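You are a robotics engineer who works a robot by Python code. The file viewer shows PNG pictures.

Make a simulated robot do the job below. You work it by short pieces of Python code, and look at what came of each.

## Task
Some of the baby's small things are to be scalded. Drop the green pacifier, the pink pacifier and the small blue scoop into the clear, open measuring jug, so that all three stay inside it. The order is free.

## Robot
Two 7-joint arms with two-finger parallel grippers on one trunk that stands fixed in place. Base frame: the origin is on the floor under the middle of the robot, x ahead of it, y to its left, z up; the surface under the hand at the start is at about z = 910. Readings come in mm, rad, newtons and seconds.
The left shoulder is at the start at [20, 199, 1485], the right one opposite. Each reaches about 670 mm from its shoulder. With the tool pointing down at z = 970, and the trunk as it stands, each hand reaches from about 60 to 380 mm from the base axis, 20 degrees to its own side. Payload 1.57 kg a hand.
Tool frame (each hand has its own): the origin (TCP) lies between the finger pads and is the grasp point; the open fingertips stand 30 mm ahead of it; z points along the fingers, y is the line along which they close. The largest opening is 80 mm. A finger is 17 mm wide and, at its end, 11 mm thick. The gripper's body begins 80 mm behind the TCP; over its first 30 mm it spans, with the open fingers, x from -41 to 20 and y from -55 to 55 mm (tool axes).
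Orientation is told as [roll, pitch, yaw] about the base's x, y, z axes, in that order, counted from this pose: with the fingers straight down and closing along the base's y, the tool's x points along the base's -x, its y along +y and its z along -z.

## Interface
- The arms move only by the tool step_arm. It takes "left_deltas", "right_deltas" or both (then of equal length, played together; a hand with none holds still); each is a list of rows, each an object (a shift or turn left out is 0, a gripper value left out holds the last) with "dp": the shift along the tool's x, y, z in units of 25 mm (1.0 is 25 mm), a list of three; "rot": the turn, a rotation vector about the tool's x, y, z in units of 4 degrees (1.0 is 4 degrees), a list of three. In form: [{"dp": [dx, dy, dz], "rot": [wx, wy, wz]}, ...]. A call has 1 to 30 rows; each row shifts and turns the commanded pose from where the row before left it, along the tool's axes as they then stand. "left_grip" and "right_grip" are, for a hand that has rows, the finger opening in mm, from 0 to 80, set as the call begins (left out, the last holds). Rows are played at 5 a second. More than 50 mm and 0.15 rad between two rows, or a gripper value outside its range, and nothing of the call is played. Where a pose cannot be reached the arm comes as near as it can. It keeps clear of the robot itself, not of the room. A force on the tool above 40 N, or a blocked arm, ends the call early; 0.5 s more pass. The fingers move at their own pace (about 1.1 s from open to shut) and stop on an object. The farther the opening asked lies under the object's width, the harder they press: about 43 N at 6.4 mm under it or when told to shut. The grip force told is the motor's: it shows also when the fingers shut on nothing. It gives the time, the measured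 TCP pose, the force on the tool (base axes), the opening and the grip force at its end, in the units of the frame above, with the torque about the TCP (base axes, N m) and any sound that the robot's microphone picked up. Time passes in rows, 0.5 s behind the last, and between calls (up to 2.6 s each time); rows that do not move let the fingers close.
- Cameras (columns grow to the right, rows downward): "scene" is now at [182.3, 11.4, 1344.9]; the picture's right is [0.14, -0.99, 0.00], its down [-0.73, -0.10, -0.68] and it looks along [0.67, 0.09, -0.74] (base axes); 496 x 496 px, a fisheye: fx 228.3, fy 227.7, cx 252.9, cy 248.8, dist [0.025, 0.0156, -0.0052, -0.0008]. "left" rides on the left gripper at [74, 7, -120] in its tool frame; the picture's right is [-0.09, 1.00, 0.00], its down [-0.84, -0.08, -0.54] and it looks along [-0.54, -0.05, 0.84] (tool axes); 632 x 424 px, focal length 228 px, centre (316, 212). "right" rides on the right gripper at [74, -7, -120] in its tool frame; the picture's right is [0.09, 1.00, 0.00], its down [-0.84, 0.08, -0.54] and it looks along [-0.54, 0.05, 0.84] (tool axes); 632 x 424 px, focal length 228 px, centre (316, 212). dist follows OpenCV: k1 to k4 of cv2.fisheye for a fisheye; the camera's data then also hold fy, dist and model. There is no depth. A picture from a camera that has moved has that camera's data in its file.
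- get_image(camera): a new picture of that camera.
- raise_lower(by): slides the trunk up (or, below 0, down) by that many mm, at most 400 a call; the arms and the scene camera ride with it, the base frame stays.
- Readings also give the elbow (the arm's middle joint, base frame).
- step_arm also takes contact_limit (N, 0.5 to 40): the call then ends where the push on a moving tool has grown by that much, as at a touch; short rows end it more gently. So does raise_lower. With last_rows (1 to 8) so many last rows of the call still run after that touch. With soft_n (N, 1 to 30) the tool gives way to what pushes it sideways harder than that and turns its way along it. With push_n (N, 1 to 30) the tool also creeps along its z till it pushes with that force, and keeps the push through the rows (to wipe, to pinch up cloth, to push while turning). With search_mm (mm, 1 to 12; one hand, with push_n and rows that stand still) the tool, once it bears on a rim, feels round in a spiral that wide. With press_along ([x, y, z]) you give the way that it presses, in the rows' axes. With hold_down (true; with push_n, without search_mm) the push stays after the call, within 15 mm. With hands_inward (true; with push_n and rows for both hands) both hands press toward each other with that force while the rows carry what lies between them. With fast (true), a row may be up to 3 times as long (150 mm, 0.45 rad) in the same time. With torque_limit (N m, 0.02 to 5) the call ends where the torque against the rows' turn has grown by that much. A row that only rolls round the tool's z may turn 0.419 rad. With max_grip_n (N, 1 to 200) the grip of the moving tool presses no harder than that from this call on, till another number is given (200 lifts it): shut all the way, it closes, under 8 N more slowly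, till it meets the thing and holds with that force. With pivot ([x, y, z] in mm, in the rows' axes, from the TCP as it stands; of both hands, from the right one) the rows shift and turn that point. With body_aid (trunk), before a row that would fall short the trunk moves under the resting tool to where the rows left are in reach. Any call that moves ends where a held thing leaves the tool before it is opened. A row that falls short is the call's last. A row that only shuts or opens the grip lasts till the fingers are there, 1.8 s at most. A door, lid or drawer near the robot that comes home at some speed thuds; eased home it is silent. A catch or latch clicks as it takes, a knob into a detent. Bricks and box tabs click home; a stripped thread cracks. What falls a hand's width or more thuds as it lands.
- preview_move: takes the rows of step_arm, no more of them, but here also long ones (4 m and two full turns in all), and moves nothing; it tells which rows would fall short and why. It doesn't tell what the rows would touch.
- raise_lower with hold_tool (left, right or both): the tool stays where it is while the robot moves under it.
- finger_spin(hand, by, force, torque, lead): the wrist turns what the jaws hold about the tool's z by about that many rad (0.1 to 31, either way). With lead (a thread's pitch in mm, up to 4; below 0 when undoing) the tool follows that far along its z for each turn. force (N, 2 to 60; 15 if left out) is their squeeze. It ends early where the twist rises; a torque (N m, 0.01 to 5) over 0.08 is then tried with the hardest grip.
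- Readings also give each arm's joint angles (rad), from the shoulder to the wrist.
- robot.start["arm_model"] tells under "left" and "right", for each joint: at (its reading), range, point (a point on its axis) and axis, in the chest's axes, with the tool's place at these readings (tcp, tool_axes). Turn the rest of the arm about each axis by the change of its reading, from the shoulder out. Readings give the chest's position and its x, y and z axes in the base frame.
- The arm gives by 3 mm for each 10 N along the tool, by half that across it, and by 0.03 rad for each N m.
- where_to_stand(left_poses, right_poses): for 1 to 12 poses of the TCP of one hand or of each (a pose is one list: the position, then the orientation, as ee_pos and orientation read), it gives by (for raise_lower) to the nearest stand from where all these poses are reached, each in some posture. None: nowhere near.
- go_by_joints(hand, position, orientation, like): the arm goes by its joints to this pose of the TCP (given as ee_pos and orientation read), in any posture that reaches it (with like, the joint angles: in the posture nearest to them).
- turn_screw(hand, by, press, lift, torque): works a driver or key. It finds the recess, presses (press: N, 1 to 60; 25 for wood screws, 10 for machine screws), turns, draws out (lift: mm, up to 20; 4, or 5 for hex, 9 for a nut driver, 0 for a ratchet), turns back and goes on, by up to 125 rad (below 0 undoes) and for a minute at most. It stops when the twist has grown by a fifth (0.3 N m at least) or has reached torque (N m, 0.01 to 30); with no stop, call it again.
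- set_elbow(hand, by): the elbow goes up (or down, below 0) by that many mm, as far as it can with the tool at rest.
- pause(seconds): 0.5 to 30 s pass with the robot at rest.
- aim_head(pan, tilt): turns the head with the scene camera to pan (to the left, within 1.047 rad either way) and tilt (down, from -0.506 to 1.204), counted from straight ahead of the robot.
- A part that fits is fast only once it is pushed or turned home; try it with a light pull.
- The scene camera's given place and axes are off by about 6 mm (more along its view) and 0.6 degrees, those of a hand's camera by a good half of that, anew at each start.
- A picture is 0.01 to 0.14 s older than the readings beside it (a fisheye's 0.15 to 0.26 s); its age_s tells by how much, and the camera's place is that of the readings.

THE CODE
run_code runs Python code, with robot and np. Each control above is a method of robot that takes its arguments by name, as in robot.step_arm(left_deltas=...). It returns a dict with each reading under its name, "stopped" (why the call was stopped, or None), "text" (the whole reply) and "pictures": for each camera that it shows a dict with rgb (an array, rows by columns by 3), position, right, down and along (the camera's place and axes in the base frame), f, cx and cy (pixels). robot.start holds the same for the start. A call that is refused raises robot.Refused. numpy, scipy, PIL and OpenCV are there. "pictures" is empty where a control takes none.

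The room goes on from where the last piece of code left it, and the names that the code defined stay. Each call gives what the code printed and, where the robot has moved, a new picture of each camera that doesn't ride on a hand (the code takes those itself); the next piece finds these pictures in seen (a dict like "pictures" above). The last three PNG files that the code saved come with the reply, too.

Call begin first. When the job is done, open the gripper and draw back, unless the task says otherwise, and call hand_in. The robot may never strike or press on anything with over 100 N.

Request:
begin()

```text
The code runs in /workdir/runs/start0.
time_s: 0.0
left_ee_pos: [373.9, 172.9, 1366.8]
left_orientation: [0.001, 0.001, 0.0]
left_contact_force: [-0.8, -0.3, -0.3]
left_torque: [-0.02, 0.0, -0.02]
left_gripper_width: 80.1
left_gripper_force: 0.1
left_joint angles: [1.513, 0.606, -1.096, 1.548, 1.506, -2.011, 0.915]
left_elbow: [230.9, 318.2, 1486.7]
right_ee_pos: [382.5, -125.6, 1327.6]
right_orientation: [-0.002, 0.001, 0.0]
right_contact_force: [0.3, -0.6, 0.9]
right_torque: [-0.02, 0.03, -0.01]
right_gripper_width: 80.0
right_gripper_force: 0.1
right_joint angles: [1.354, 0.421, -1.014, 1.492, 1.312, -2.011, 0.958]
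right_elbow: [243.7, -275.5, 1446.4]
trunk travel left (down, up): [-860.0, 380.0]
chest position: [0.1, -0.5, 1485.2]
chest axes: [[1.0, -0.0004, 0.0], [0.0004, 1.0, 0.0], [0.0, 0.0, 1.0]]
head pan, tilt: [0.138, 0.829]
at 0 s; pictures: scene
```

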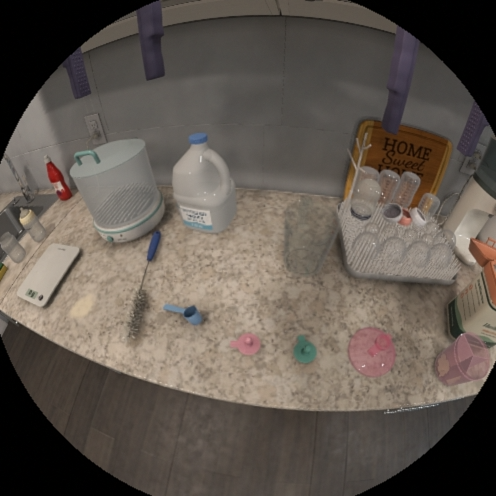

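```python
from PIL import Image
import cv2, json
print(robot.start.keys())
print(robot.start['arm_model'])
P={}
for c in ['scene','left','right']:
    r=robot.get_image(camera=c)
    p=r['pictures'][c]
    P[c]=p
    print(c,{k:v for k,v in p.items() if k!='rgb'})
    im=Image.fromarray(p['rgb'])
    im=im.resize((im.width*2,im.height*2),Image.LANCZOS)
    im.save(f'{c}.png')
```

```text
dict_keys(['stopped', 'text', 'time_s', 'left_ee_pos', 'left_orientation', 'left_contact_force', 'left_torque', 'left_gripper_width', 'left_gripper_force', 'left_joint angles', 'left_elbow', 'right_ee_pos', 'right_orientation', 'right_contact_force', 'right_torque', 'right_gripper_width', 'right_gripper_force', 'right_joint angles', 'right_elbow', 'trunk travel left (down, up)', 'chest position', 'chest axes', 'head pan, tilt', 'pictures', 'arm_model'])
{'left': {'at': [1.5125, 0.6058, -1.09624, 1.54741, 1.50657, -2.0101, 0.91543], 'range': [[-1.15192, 2.96706], [-0.40143, 2.56563], [-2.56563, 2.56563], [0.03491, 2.51327], [-2.86234, 2.86234], [-2.00713, 2.00713], [-3.00197, 3.00197]], 'point': [[20.0, 137.8, 0.0], [20.0, 198.9, 0.0], [78.9, 239.8, -3.4], [230.2, 316.0, -0.3], [290.4, 280.6, 28.2], [373.2, 172.9, 92.1], [373.2, 172.9, 37.1]], 'axis': [[0.0, -1.0, 0.0], [0.0583, 0.0, 0.9983], [-0.8207, -0.5694, 0.048], [0.2078, -0.3756, -0.9032], [-0.5514, 0.7177, -0.4253], [-0.793, -0.6093, -0.0001], [-0.0001, 0.0, 1.0]], 'slides': [False, False, False, False, False, False, False], 'tcp': [373.2, 172.9, -117.9], 'tool_axes': [[-1.0, 0.0003, -0.0001], [0.0003, 1.0, 0.0], [0.0001, 0.0, -1.0]]}, 'right': {'at': [1.35403, 0.41975, -1.01421, 1.49226, 1.31249, -2.0101, 0.95801], 'range': [[-1.15192, 2.96706], [-0.40143, 2.56563], [-2.56563, 2.56563], [0.03491, 2.51327], [-2.86234, 2.86234], [-2.00713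, 2.00713], [-3.00197, 3.00197]], 'point': [[20.0, -137.8, 0.0], [20.0, -198.9, 0.0], [84.0, -228.2, -14.1], [245.1, -276.1, -35.4], [304.3, -236.0, -11.5], [382.4, -124.8, 52.3], [382.4, -124.8, -2.7]], 'axis': [[0.0, -1.0, 0.0], [-0.2151, 0.0, -0.9766], [0.8918, -0.4076, -0.1964], [-0.0276, -0.4824, 0.8755], [0.5202, 0.7409, 0.4247], [0.8182, -0.5749, 0.0007], [0.0003, -0.0009, -1.0]], 'slides': [False, False, False, False, False, False, False], 'tcp': [382.4, -125.0, -157.7], 'tool_axes': [[-1.0, -0.0003, -0.0003], [-0.0003, 1.0, -0.0009], [0.0003, -0.0009, -1.0]]}}
scene {'position': array([ 182.3,   11.4, 1344.9]), 'right': array([ 0.1369, -0.9906,  0.    ]), 'down': array([-0.7302, -0.1009, -0.6758]), 'along': array([ 0.6694,  0.0925, -0.7371]), 'f': 228.3, 'cx': 252.9, 'cy': 248.8, 'fy': 227.7, 'dist': array([ 0.025 ,  0.0156, -0.0052, -0.0008]), 'model': 'fisheye', 'age_s': 0.172}
left {'position': array([ 299.5,  179.2, 1486.4]), 'right': array([ 0.0909,  0.9959, -0.001 ]), 'down': array([ 0.8366, -0.0758,  0.5426]), 'along': array([ 0.5403, -0.0502, -0.84  ]), 'f': 228.2, 'cx': 316.0, 'cy': 212.0, 'age_s': 0.023}
right {'position': array([ 308.1, -131.5, 1448.6]), 'right': array([-9.200e-02,  9.958e-01, -8.000e-04]), 'down': array([0.8367, 0.0777, 0.5422]), 'along': array([ 0.54  ,  0.0492, -0.8402]), 'f': 228.2, 'cx': 316.0, 'cy': 212.0, 'age_s': 0.034}
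at 0 s; pictures: scene.png, left.png, right.png
```

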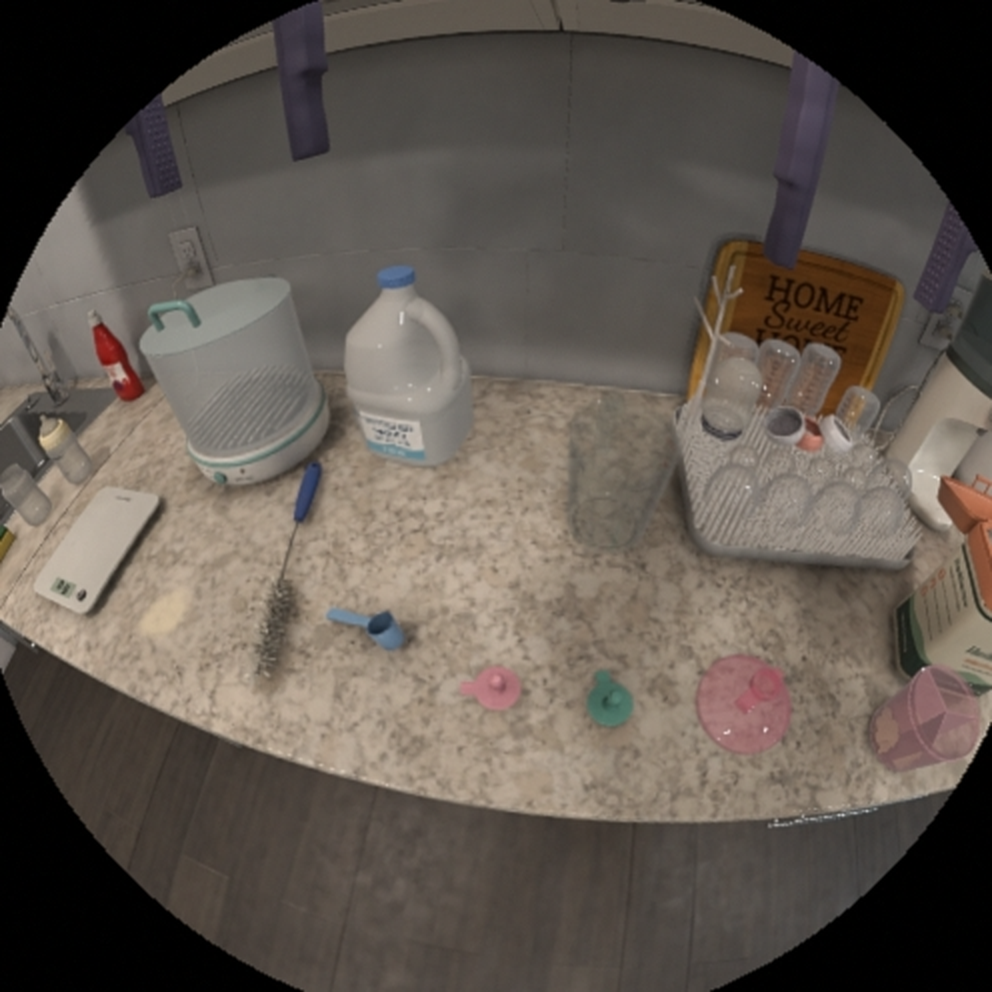

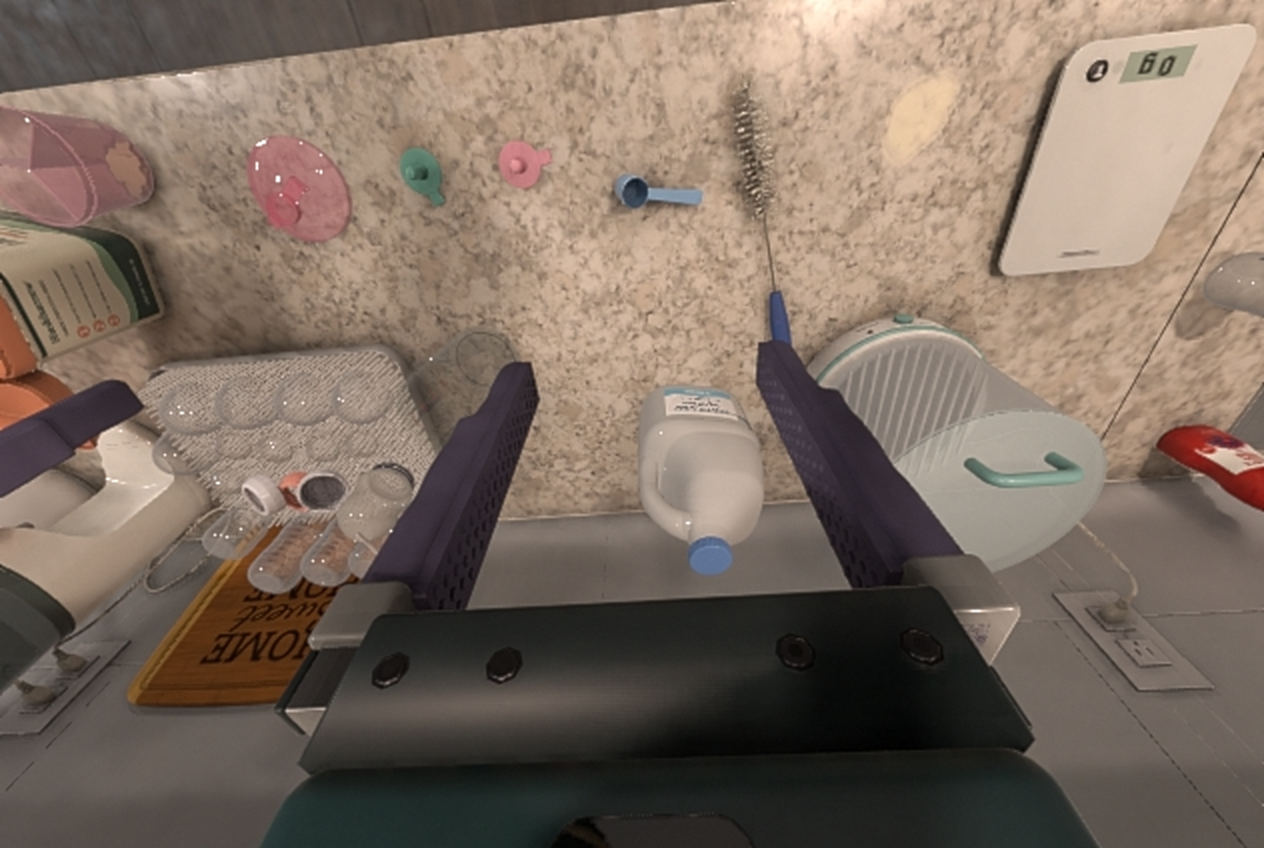

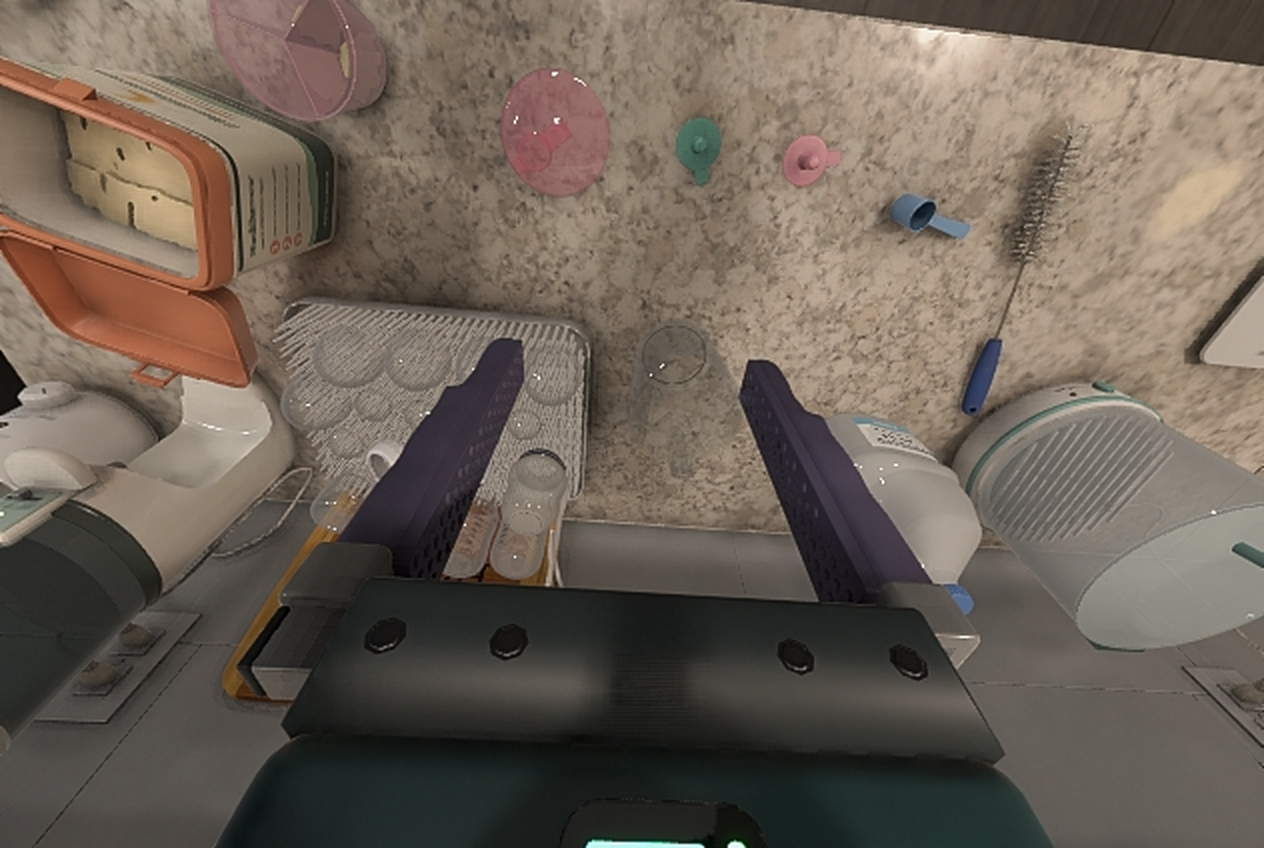

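```python
from scipy.spatial.transform import Rotation as Rot
def ray(p,u,v):
    if p.get('model')=='fisheye':
        K=np.array([[p['f'],0,p['cx']],[0,p['fy'],p['cy']],[0,0,1.]])
        xy=cv2.fisheye.undistortPoints(np.array([[[u,v]]],float),K,np.array(p['dist'],float))[0,0]
        x,y=xy
    else:
        x=(u-p['cx'])/p['f'];y=(v-p['cy'])/p['f']
    d=x*np.array(p['right'])+y*np.array(p['down'])+np.array(p['along'])
    return np.array(p['position'],float),d/np.linalg.norm(d)
def onz(p,u,v,z):
    o,d=ray(p,u,v);return o+d*(z-o[2])/d[2]
def proj(p,X):
    X=np.array(X,float)-p['position']
    c=np.array([X@p['right'],X@p['down'],X@p['along']])
    if p.get('model')=='fisheye':
        K=np.array([[p['f'],0,p['cx']],[0,p['fy'],p['cy']],[0,0,1.]])
        return cv2.fisheye.distortPoints(np.array([[c[:2]/c[2]]]),K,np.array(p['dist'],float))[0,0]
    return np.array([p['cx']+p['f']*c[0]/c[2],p['cy']+p['f']*c[1]/c[2]])
def tri(obs):
    A=np.zeros((3,3));b=np.zeros(3);rs=[]
    for p,u,v in obs:
        o,d=ray(p,u,v);M=np.eye(3)-np.outer(d,d);A+=M;b+=M@o;rs.append((o,M))
    X=np.linalg.solve(A,b)
    return X.round(1),[round(float(np.linalg.norm(M@(X-o))),1) for o,M in rs]
def crop(p,box,s,name,enh=False):
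    im=Image.fromarray(p['rgb']).crop(box)
    if enh:
        from PIL import ImageOps
        im=ImageOps.autocontrast(im,cutoff=0.5)
    im.resize((im.width*s,im.height*s),Image.BICUBIC).save(name)
S,L,R=P['scene'],P['left'],P['right']
print('green',tri([(S,305.5,352),(L,210.5,86),(R,349.5,72)]))
print('pink',tri([(S,248.5,344),(L,260.5,82),(R,403,80)]))
print('scoop cup top',tri([(S,191,312),(L,317.5,96),(R,461,107)]))
print('scoop end',tri([(S,165,307),(L,351,99),(R,484,115)]))
print('jug base',tri([(S,303,261),(L,242,178),(R,337.5,177)]))
crop(S,(260,170,370,290),8,'a.png',True)
crop(R,(290,140,400,260),8,'b.png',True)
crop(L,(180,140,290,260),8,'c.png',True)
```

```text
green (array([317.7, -64.6, 910.9]), [7.9, 6.4, 3.7])
pink (array([321.7,  47.2, 908.6]), [8.9, 6.6, 3.9])
scoop cup top (array([358.1, 169.8, 937.9]), [10.3, 7.1, 4.9])
scoop end (array([373.2, 245.9, 905.8]), [10.7, 6.6, 6.3])
jug base (array([544.1, -55.3, 912. ]), [9.3, 8.4, 1.7])
at 0 s; pictures: a.png, b.png, c.png
```

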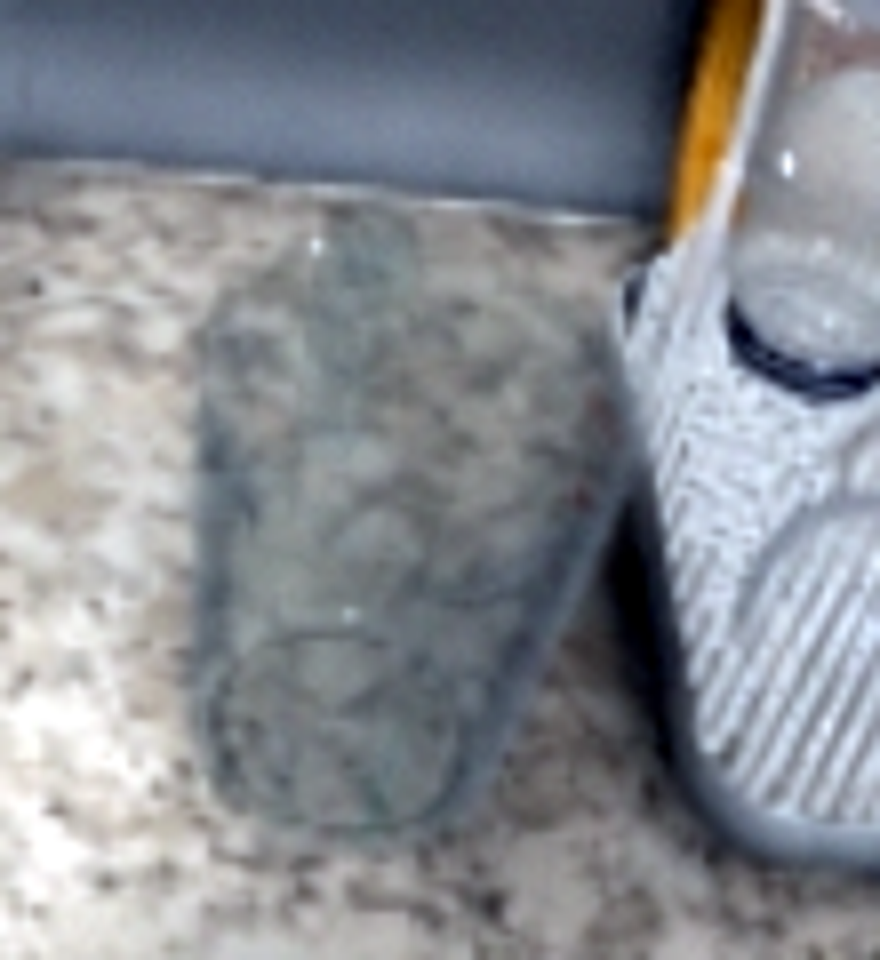

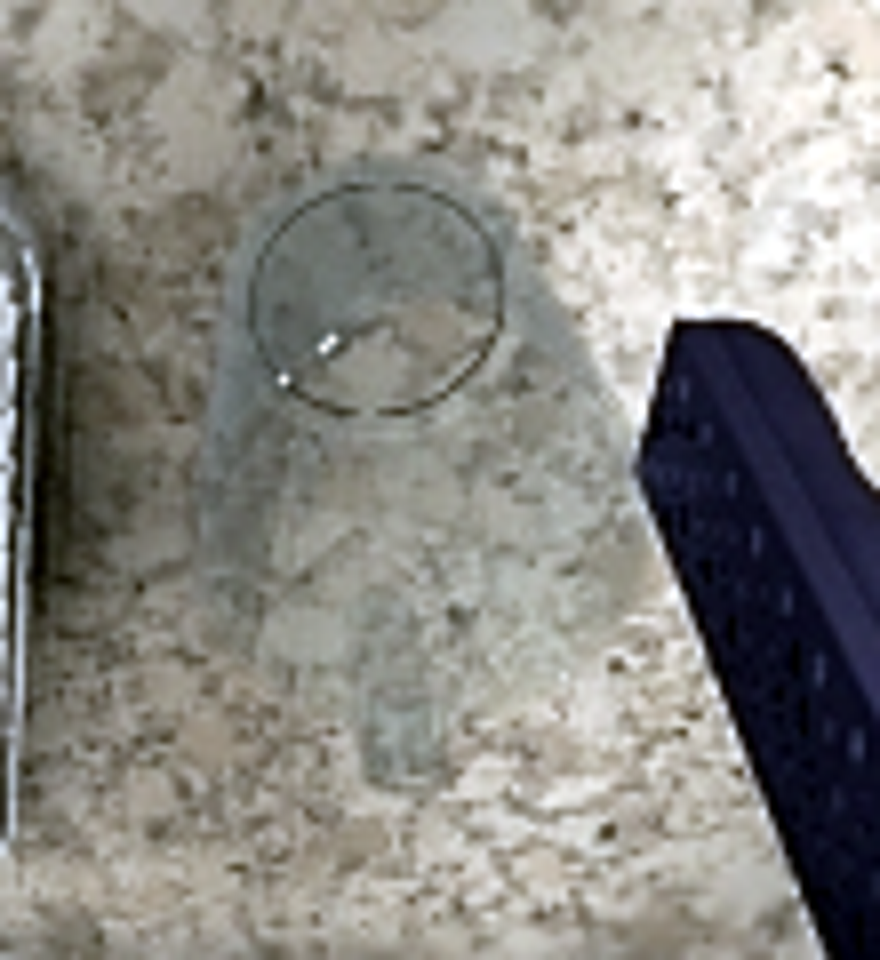

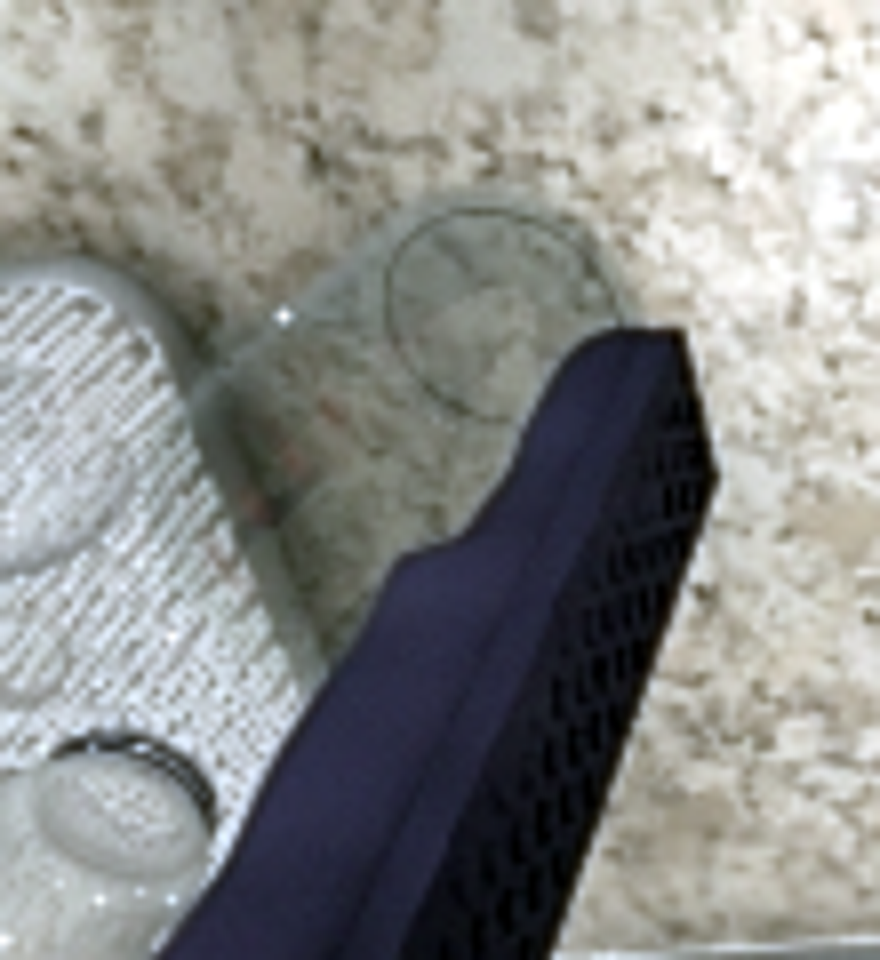

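```python
R0=np.diag([-1.,1,-1])
def o2R(o): return Rot.from_euler('xyz',o).as_matrix()@R0
def R2o(Rm): return Rot.from_matrix(Rm@R0.T).as_euler('xyz')
last=robot.start
def pose(h): return np.array(last[h+'_ee_pos'],float),o2R(last[h+'_orientation'])
def mkR(tilt=0,az=0,spin=0):
    # tilt: fingers lean toward azimuth az (deg); spin: yaw before tilting
    a=np.radians(az)
    return Rot.from_rotvec(np.radians(tilt)*np.array([np.sin(a),-np.cos(a),0])).as_matrix()@Rot.from_euler('z',np.radians(spin)).as_matrix()@R0
def rows_to(p0,Ra,p1,Rb,step=20,astep=4,ease=True):
    rv=Rot.from_matrix(Ra.T@Rb).as_rotvec()
    d=np.array(p1,float)-p0
    n=max(1,int(np.ceil(max(np.linalg.norm(d)/step,np.degrees(np.linalg.norm(rv))/astep))))
    w=np.ones(n)
    if ease and n>=3:
        w=np.concatenate([[0.5],np.ones(n-1),[0.5]])
    w=w/w.sum()
    rows=[];Rc=Ra.copy()
    for k in w:
        rows.append({'dp':list(map(float,Rc.T@(d*k)/25)),'rot':list(map(float,np.degrees(rv*k)/4))})
        Rc=Rc@Rot.from_rotvec(rv*k).as_matrix()
    return rows
def show(h):
    print(h,'pos',last[h+'_ee_pos'],'ori',last[h+'_orientation'],'F',last[h+'_contact_force'],'w',last[h+'_gripper_width'],'gf',last[h+'_gripper_force'],'elb',last[h+'_elbow'],'stopped',last['stopped'])
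def move(h,p,Rb=None,step=20,astep=4,grip=None,**kw):
    global last
    p0,Ra=pose(h)
    if Rb is None: Rb=Ra
    rows=rows_to(p0,Ra,p,Rb,step,astep)
    for i in range(0,len(rows),30):
        a={h+'_deltas':rows[i:i+30]}
        if grip is not None: a[h+'_grip']=grip
        last=robot.step_arm(**a,**kw)
        if last['stopped']: break
    show(h)
    return last
def prev(h,p,Rb=None,p0=None,Ra=None):
    q0,Qa=pose(h)
    if p0 is None: p0,Ra=q0,Qa
    if Rb is None: Rb=Ra
    r=robot.preview_move(**{h+'_deltas':rows_to(p0,Ra,p,Rb,30,6)})
    print(r['text'])
def pic(c,name=None,s=2):
    p=robot.get_image(camera=c)['pictures'][c]
    if name:
        im=Image.fromarray(p['rgb']);im.resize((im.width*s,im.height*s),Image.LANCZOS).save(name)
    return p
print('milk cap',tri([(S,198,137),(L,355,278),(R,479,299)]))
print('rack corner',onz(R,294,163,940),onz(R,291,247,940))
print('tree top',tri([(S,366,134),(R,281,293)]))
print('wall base',onz(R,340,263,910),onz(L,290,258,910))
print('front edge',onz(R,400,4,910),onz(L,200,25,910))
for u,v in [(280,15),(200,20)]:
    o,d=ray(S,u,v);print(o,d,[ (o+d*(x-o[0])/d[0]).round() for x in (450,500,550)])
print(mkR(35,15,15).round(2))
for t in (30,35,40,45):
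    print(t,robot.where_to_stand(right_poses=[[318,-65,945,0,0,0],[322,47,945,0,0,0],[544,-55,1100]+list(R2o(mkR(t,15,15)))])['text'])
for t in (40,45,50,55):
    print(t,robot.where_to_stand(left_poses=[[360,170,945,0,0,0],[544,-55,1100]+list(R2o(mkR(t,-26,-26)))])['text'])
```

```text
milk cap (array([ 667.3,  217.3, 1168.1]), [11.8, 7.7, 6.9])
rack corner [ 504.410601   -165.25569239  940.        ] [ 763.92476017 -163.73510262  940.        ]
tree top (array([ 619.1, -153.2, 1217.6]), [7.3, 7.3])
wall base [845.35780484  -3.20361722 910.        ] [850.70839786  38.00360345 910.        ]
front edge [204.59235527   7.69187236 910.        ] [213.55847601 -42.68593711 910.        ]
[ 182.3   11.4 1344.9] [0.98540409 0.03866687 0.16578193] [array([ 450.,   22., 1390.]), array([ 500.,   24., 1398.]), array([ 550.,   26., 1407.])]
[ 182.3   11.4 1344.9] [0.93510057 0.31971376 0.15287263] [array([ 450.,  103., 1389.]), array([ 500.,  120., 1397.]), array([ 550.,  137., 1405.])]
[[-0.79 -0.26  0.55]
 [-0.21  0.97  0.15]
 [-0.57  0.   -0.82]]
30 by: -200.0
35 by: -300.0
40 by: -300.0
45 by: -300.0
40 by: None
45 by: -200.0
50 by: -200.0
55 by: -200.0
at 0 s; pictures: scene
```

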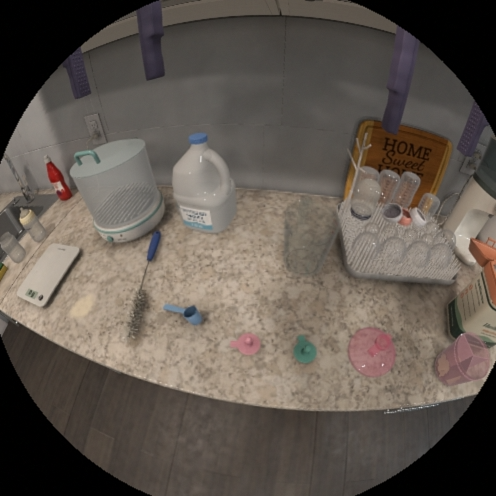

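```python
last=robot.raise_lower(by=-200)
print(last['text'])
S1=pic('scene','scene.png');L1=pic('left','left.png');R1=pic('right','right.png')
```

```text
time_s: 3.0
left_ee_pos: [372.9, 173.1, 1168.7]
left_orientation: [0.001, 0.001, 0.0]
left_contact_force: [0.6, 0.3, -0.3]
left_torque: [0.0, 0.01, 0.02]
left_gripper_width: 80.1
left_gripper_force: 0.1
left_joint angles: [1.506, 0.606, -1.096, 1.55, 1.503, -2.007, 0.916]
left_elbow: [227.4, 316.7, 1285.5]
right_ee_pos: [382.3, -123.0, 1128.6]
right_orientation: [-0.001, 0.001, 0.0]
right_contact_force: [0.0, -0.1, -0.9]
right_torque: [-0.02, -0.02, 0.0]
right_gripper_width: 80.0
right_gripper_force: 0.0
right_joint angles: [1.347, 0.419, -1.012, 1.494, 1.307, -2.009, 0.958]
right_elbow: [245.9, -277.2, 1250.2]
trunk travel left (down, up): [-660.0, 580.0]
chest position: [0.6, -0.5, 1286.8]
chest axes: [[1.0, 0.0, 0.0], [0.0, 1.0, 0.0], [0.0, 0.0, 1.0]]
head pan, tilt: [0.138, 0.829]
at 3 s; pictures: scene, scene.png, left.png, right.png
```

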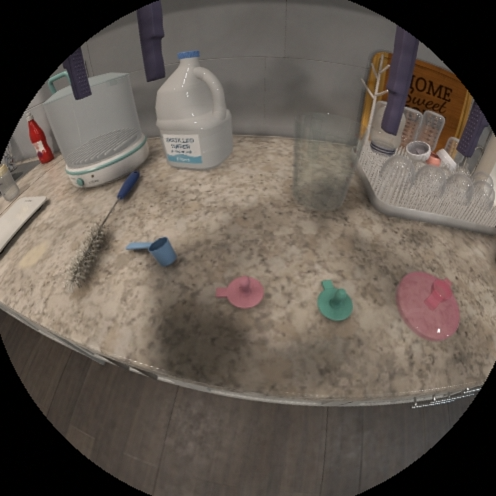

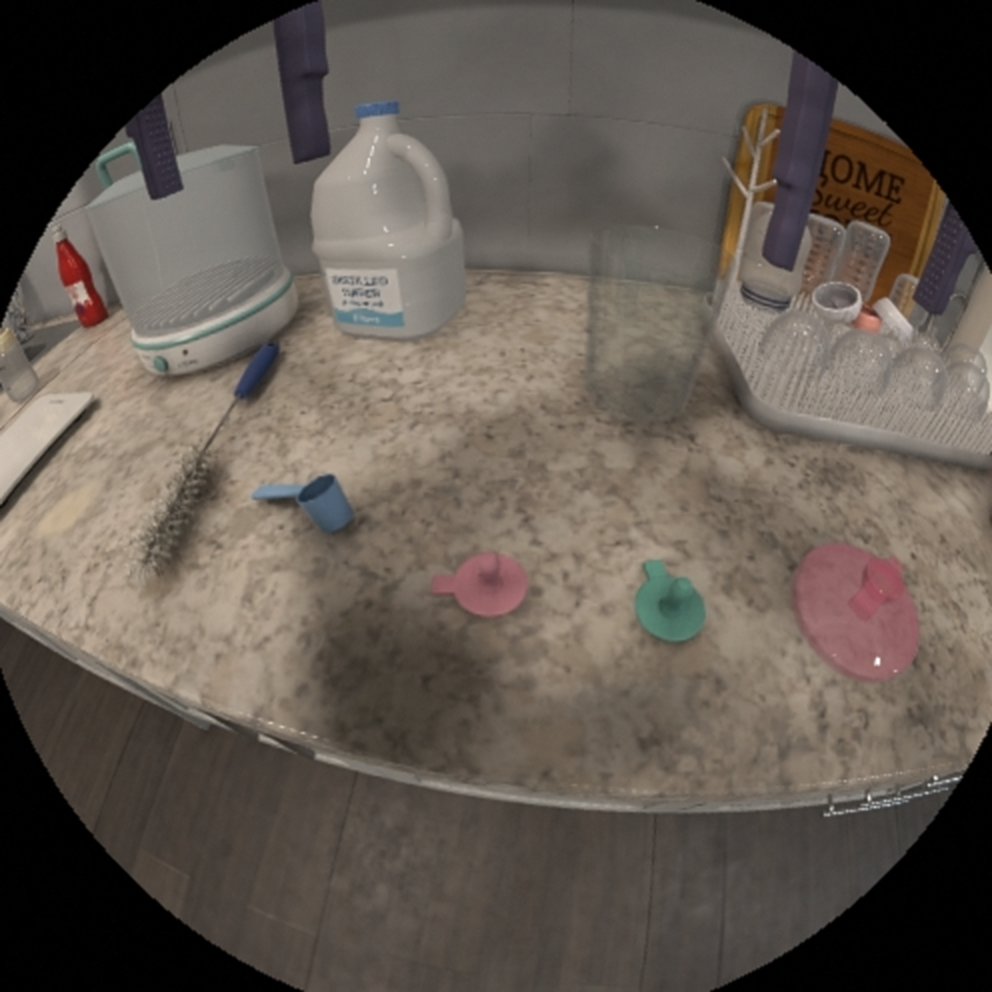

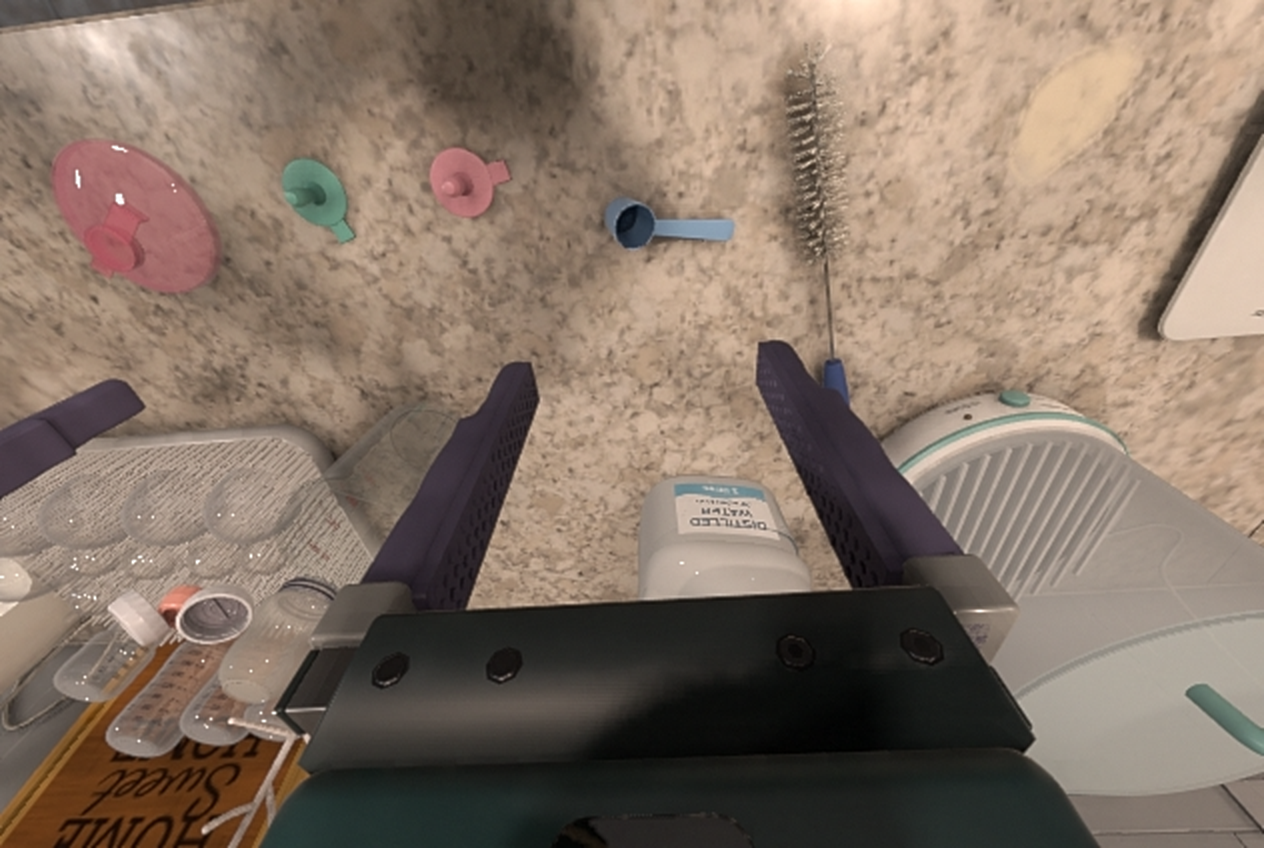

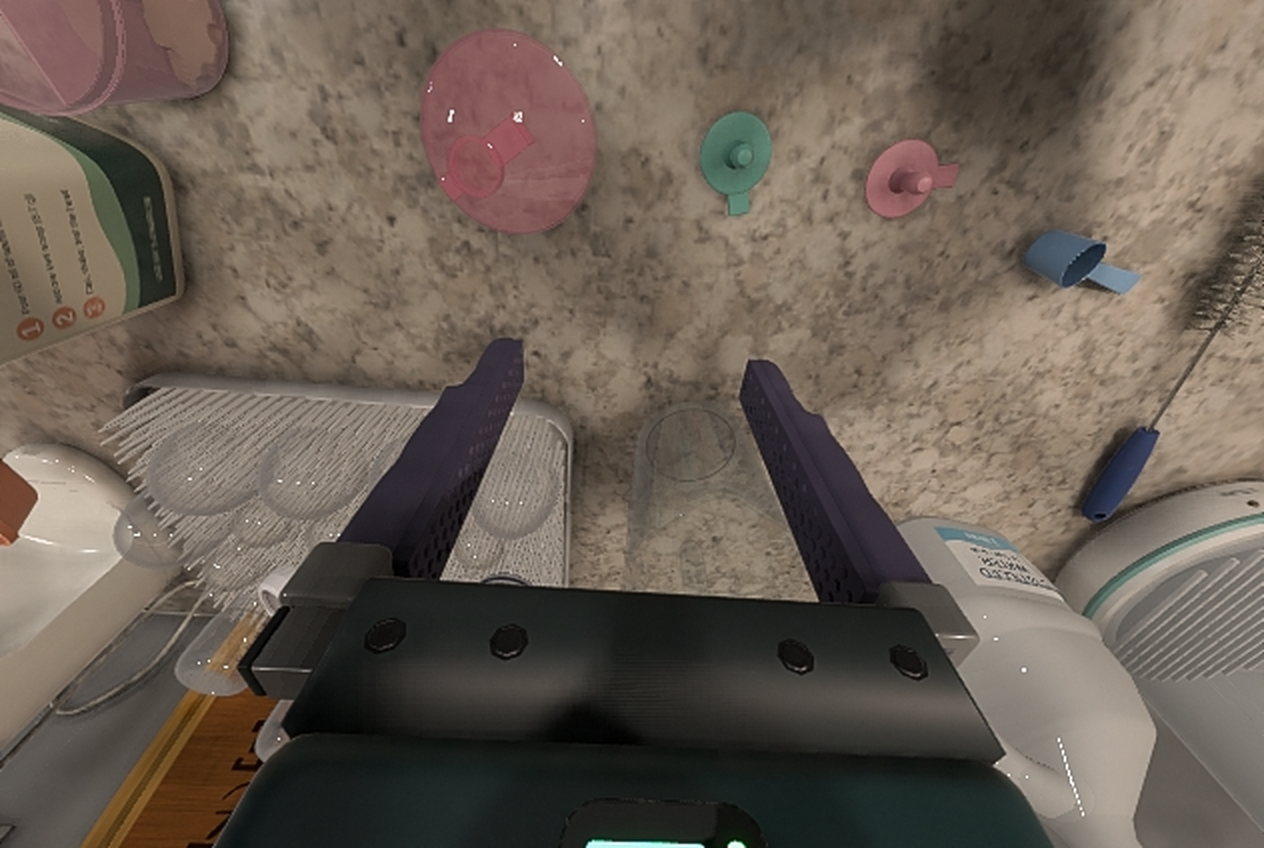

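```python
from PIL import ImageDraw, ImageOps
def overlay(p,box,s,circles,name=None,enh=True,pts=()):
    im=Image.fromarray(p['rgb']).crop(box)
    if enh: im=ImageOps.autocontrast(im,cutoff=0.5)
    im=im.resize((im.width*s,im.height*s),Image.BICUBIC)
    d=ImageDraw.Draw(im)
    def f(X):
        u,v=proj(p,X);return ((u+0.5-box[0])*s,(v+0.5-box[1])*s)
    for (x,y,z,r) in circles:
        for a in np.arange(0,360,12):
            u,v=f([x+r*np.cos(np.radians(a)),y+r*np.sin(np.radians(a)),z]);d.ellipse([u-1.5,v-1.5,u+1.5,v+1.5],fill=(255,0,0))
    for X in pts:
        u,v=f(X);d.line([u-6,v,u+6,v],fill=(255,255,0));d.line([u,v-6,u,v+6],fill=(255,255,0))
    if name: im.save(name)
    return im
print('base',tri([(R,337.2,177.2),(R1,345.3,222),(L,242.3,178.7)]))
print(onz(R1,345.3,222,914),onz(R1,323.5,222,914),onz(R1,367.5,222,914))
print('green tip',tri([(R1,370,77.5),(L1,146.5,99.5)]))
print('pink tip',tri([(R1,460.5,91.5),(L1,224.5,93.5)]))
print('green tab',tri([(R1,369,107),(L1,173,119.5)]))
print('pink tab',tri([(R1,479,88),(L1,254,85)]))
print('scoop rim',tri([(R1,541.5,131.5),(L1,317,113)]))
print('scoop end',tri([(R1,566,141.5),(L1,366.5,115)]))
C=[(545,-53,914,40),(545,-53,1070,62)]
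overlay(S1,(270,95,390,225),7,C,'a.png')
overlay(R,(290,140,400,260),8,C,'b.png')
overlay(R1,(290,185,420,305),7,C,'c.png')
```

```text
base (array([550.4, -53.4, 895.6]), [0.4, 1.2, 1.0])
[539.16372294 -57.52862979 914.        ] [542.72929532 -96.33956163 914.        ] [535.53307    -18.00930199 914.        ]
green tip (array([317.1, -65. , 927.4]), [1.5, 1.5])
pink tip (array([320.6,  49.1, 929.6]), [0.6, 0.6])
green tab (array([351.1, -53.7, 902.9]), [0.2, 0.2])
pink tab (array([315.3,  86.4, 903.7]), [0.6, 0.6])
scoop rim (array([356.9, 175.9, 932.5]), [1.0, 1.0])
scoop end (array([372.3, 253.5, 900.1]), [1.1, 1.1])
at 3 s; pictures: a.png, b.png, c.png
```

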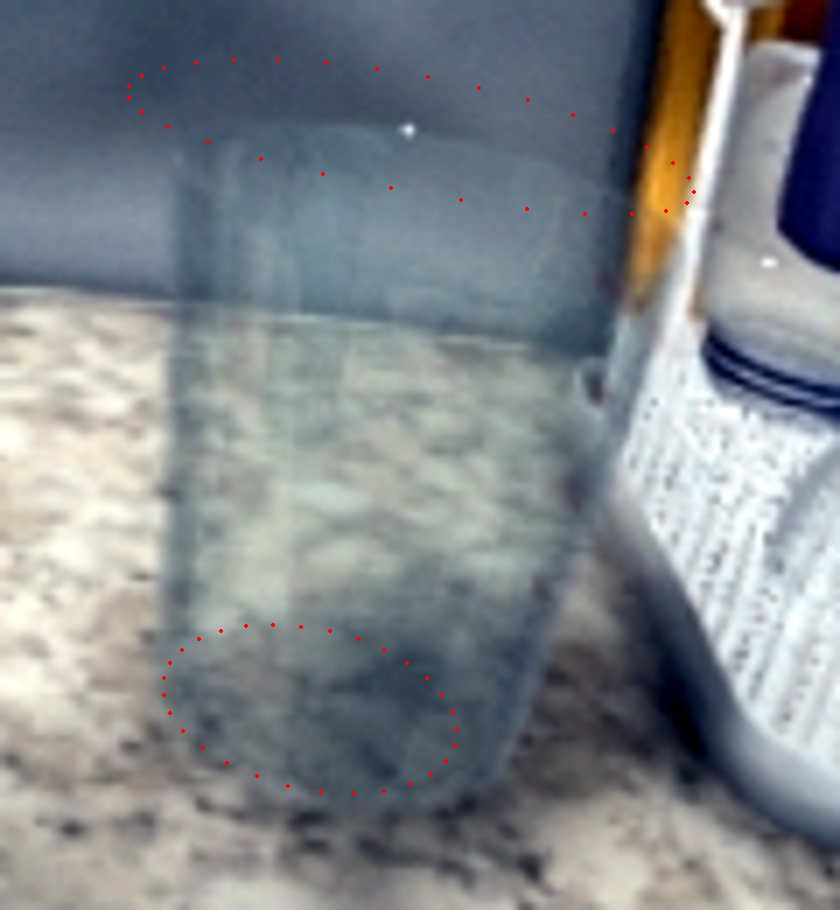

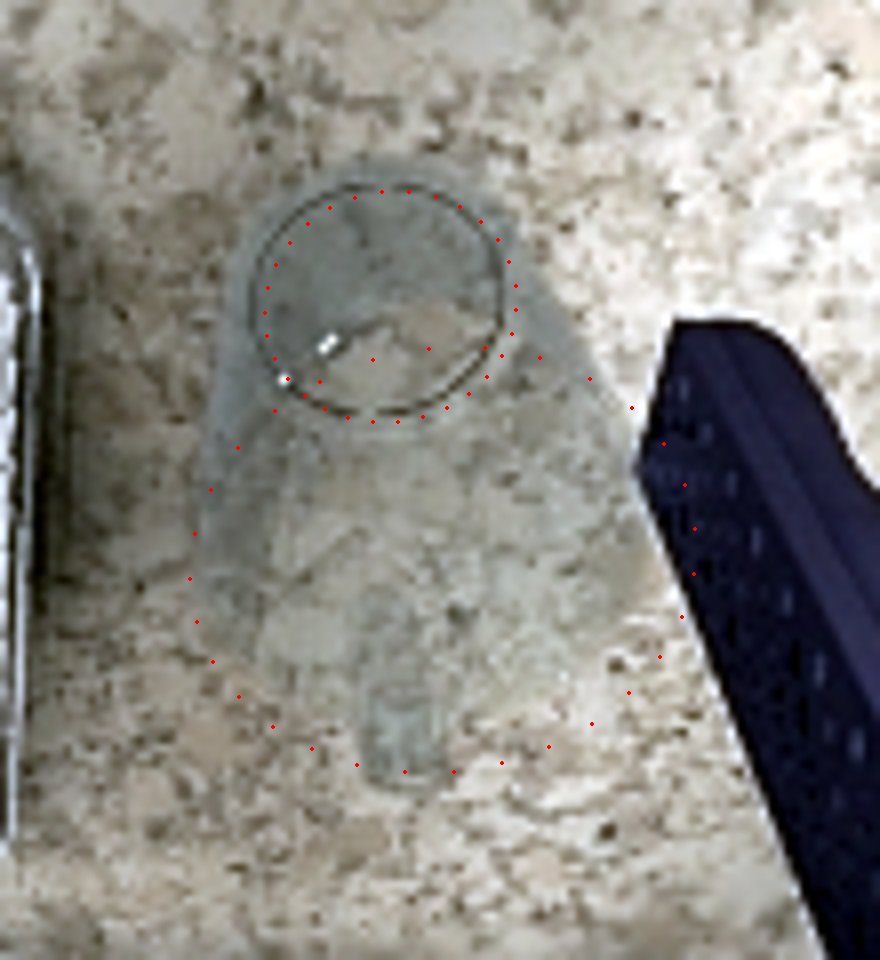

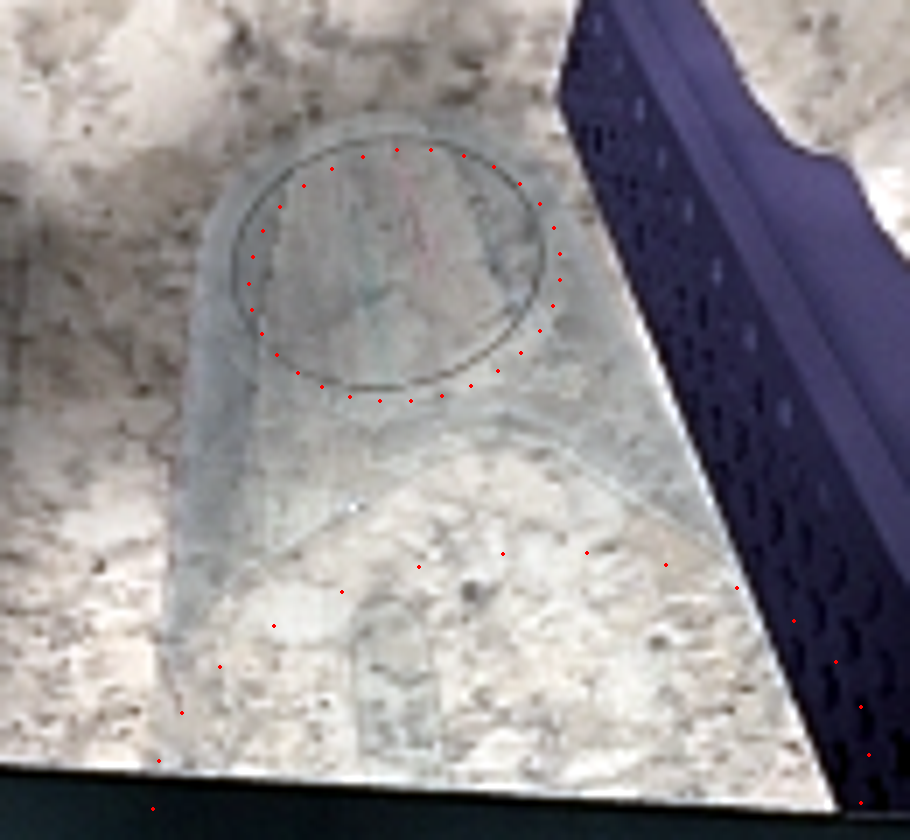

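```python
RJ=mkR(35,15,15)
prev('right',[470,-75,1170],RJ)
```

```text
every row is in reach
at 3 s; pictures: scene
```

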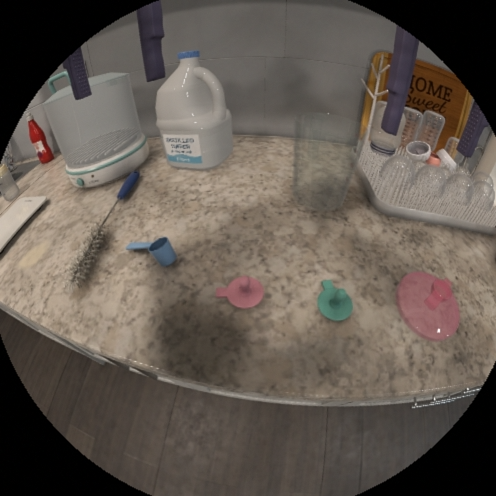

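```python
move('right',[470,-75,1170],RJ)
R2=pic('right','right.png')
move('right',[525,-60,1150],RJ)
R3=pic('right','right2.png')
```

```text
right pos [469.0, -77.9, 1169.2] ori [0.003, -0.613, 0.263] F [0.0, -0.5, 0.6] w 80.0 gf 0.1 elb [245.6, -283.0, 1263.4] stopped None
right pos [526.7, -59.3, 1149.9] ori [-0.008, -0.611, 0.262] F [-0.2, 0.1, 0.5] w 80.0 gf 0.1 elb [252.9, -239.1, 1266.9] stopped None
at 7 s; pictures: scene, right.png, right2.png
```

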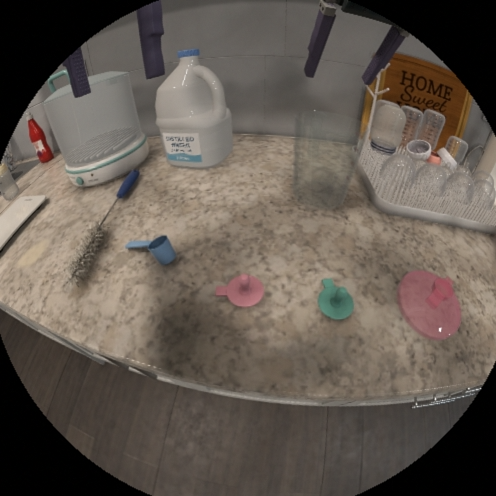

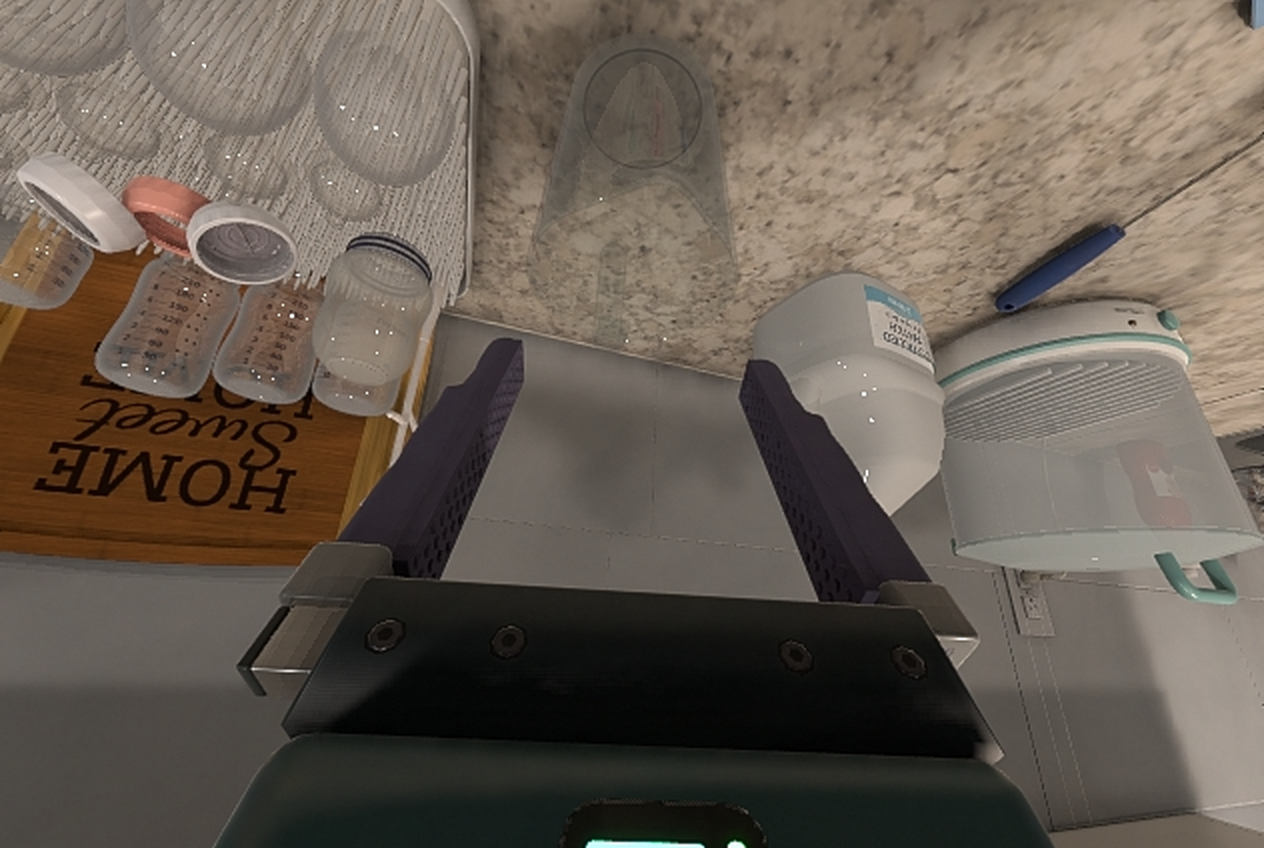

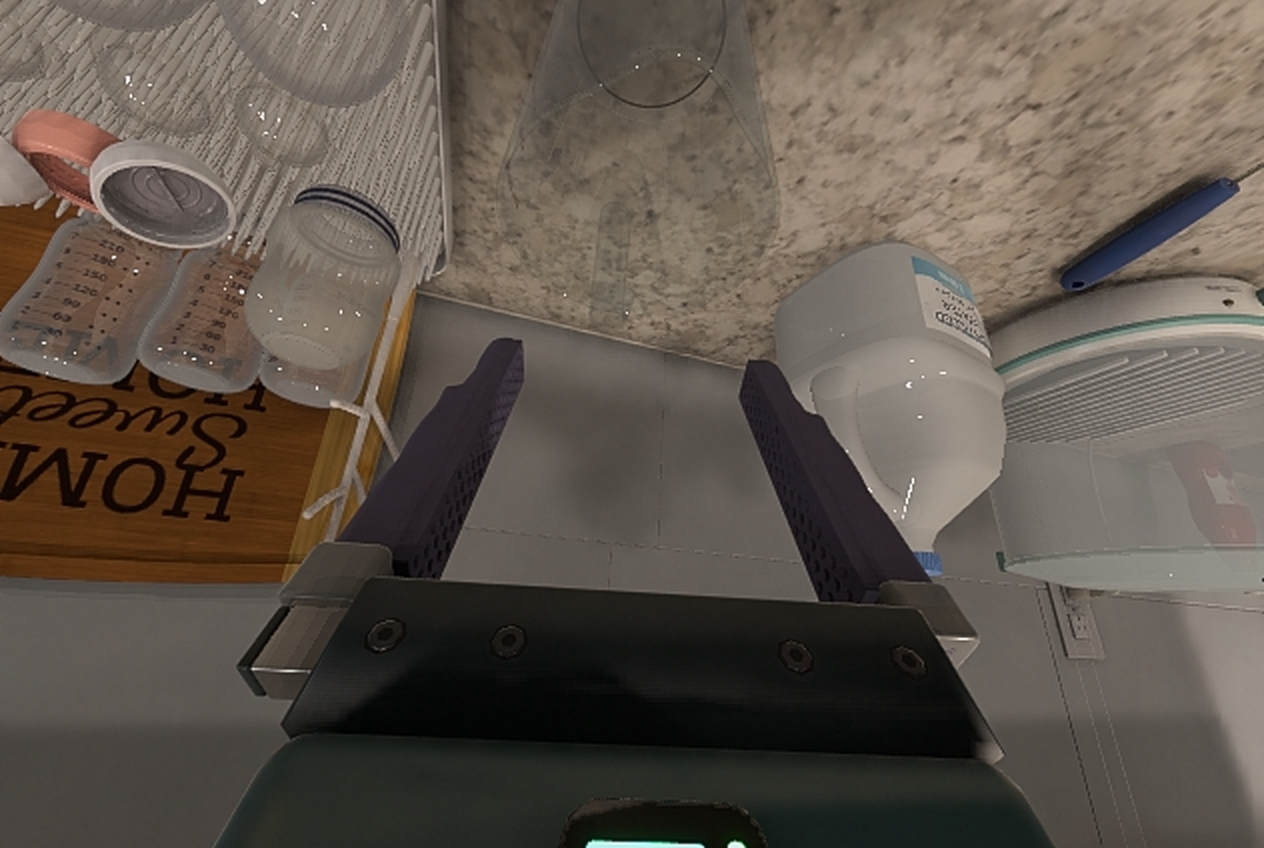

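```python
print('spout',tri([(R1,290+505/7-.5,185+425/7-.5),(R2,327,87),(R3,333,25)]))
print('base',tri([(R,337.2,177.2),(R1,345.3,222),(R2,321,54.5),(L,242.3,178.7)]))
C=[(544,-56,906,40),(544,-56,1050,56)]
overlay(R2,(245,5,395,190),5,C,'a.png')
overlay(R3,(230,0,410,175),5,C,'b.png')
```

```text
spout (array([ 484.9,  -65.6, 1042.6]), [5.2, 2.3, 3.0])
base (array([551. , -53.8, 895.7]), [0.9, 0.7, 2.0, 1.6])
at 7 s; pictures: a.png, b.png
```

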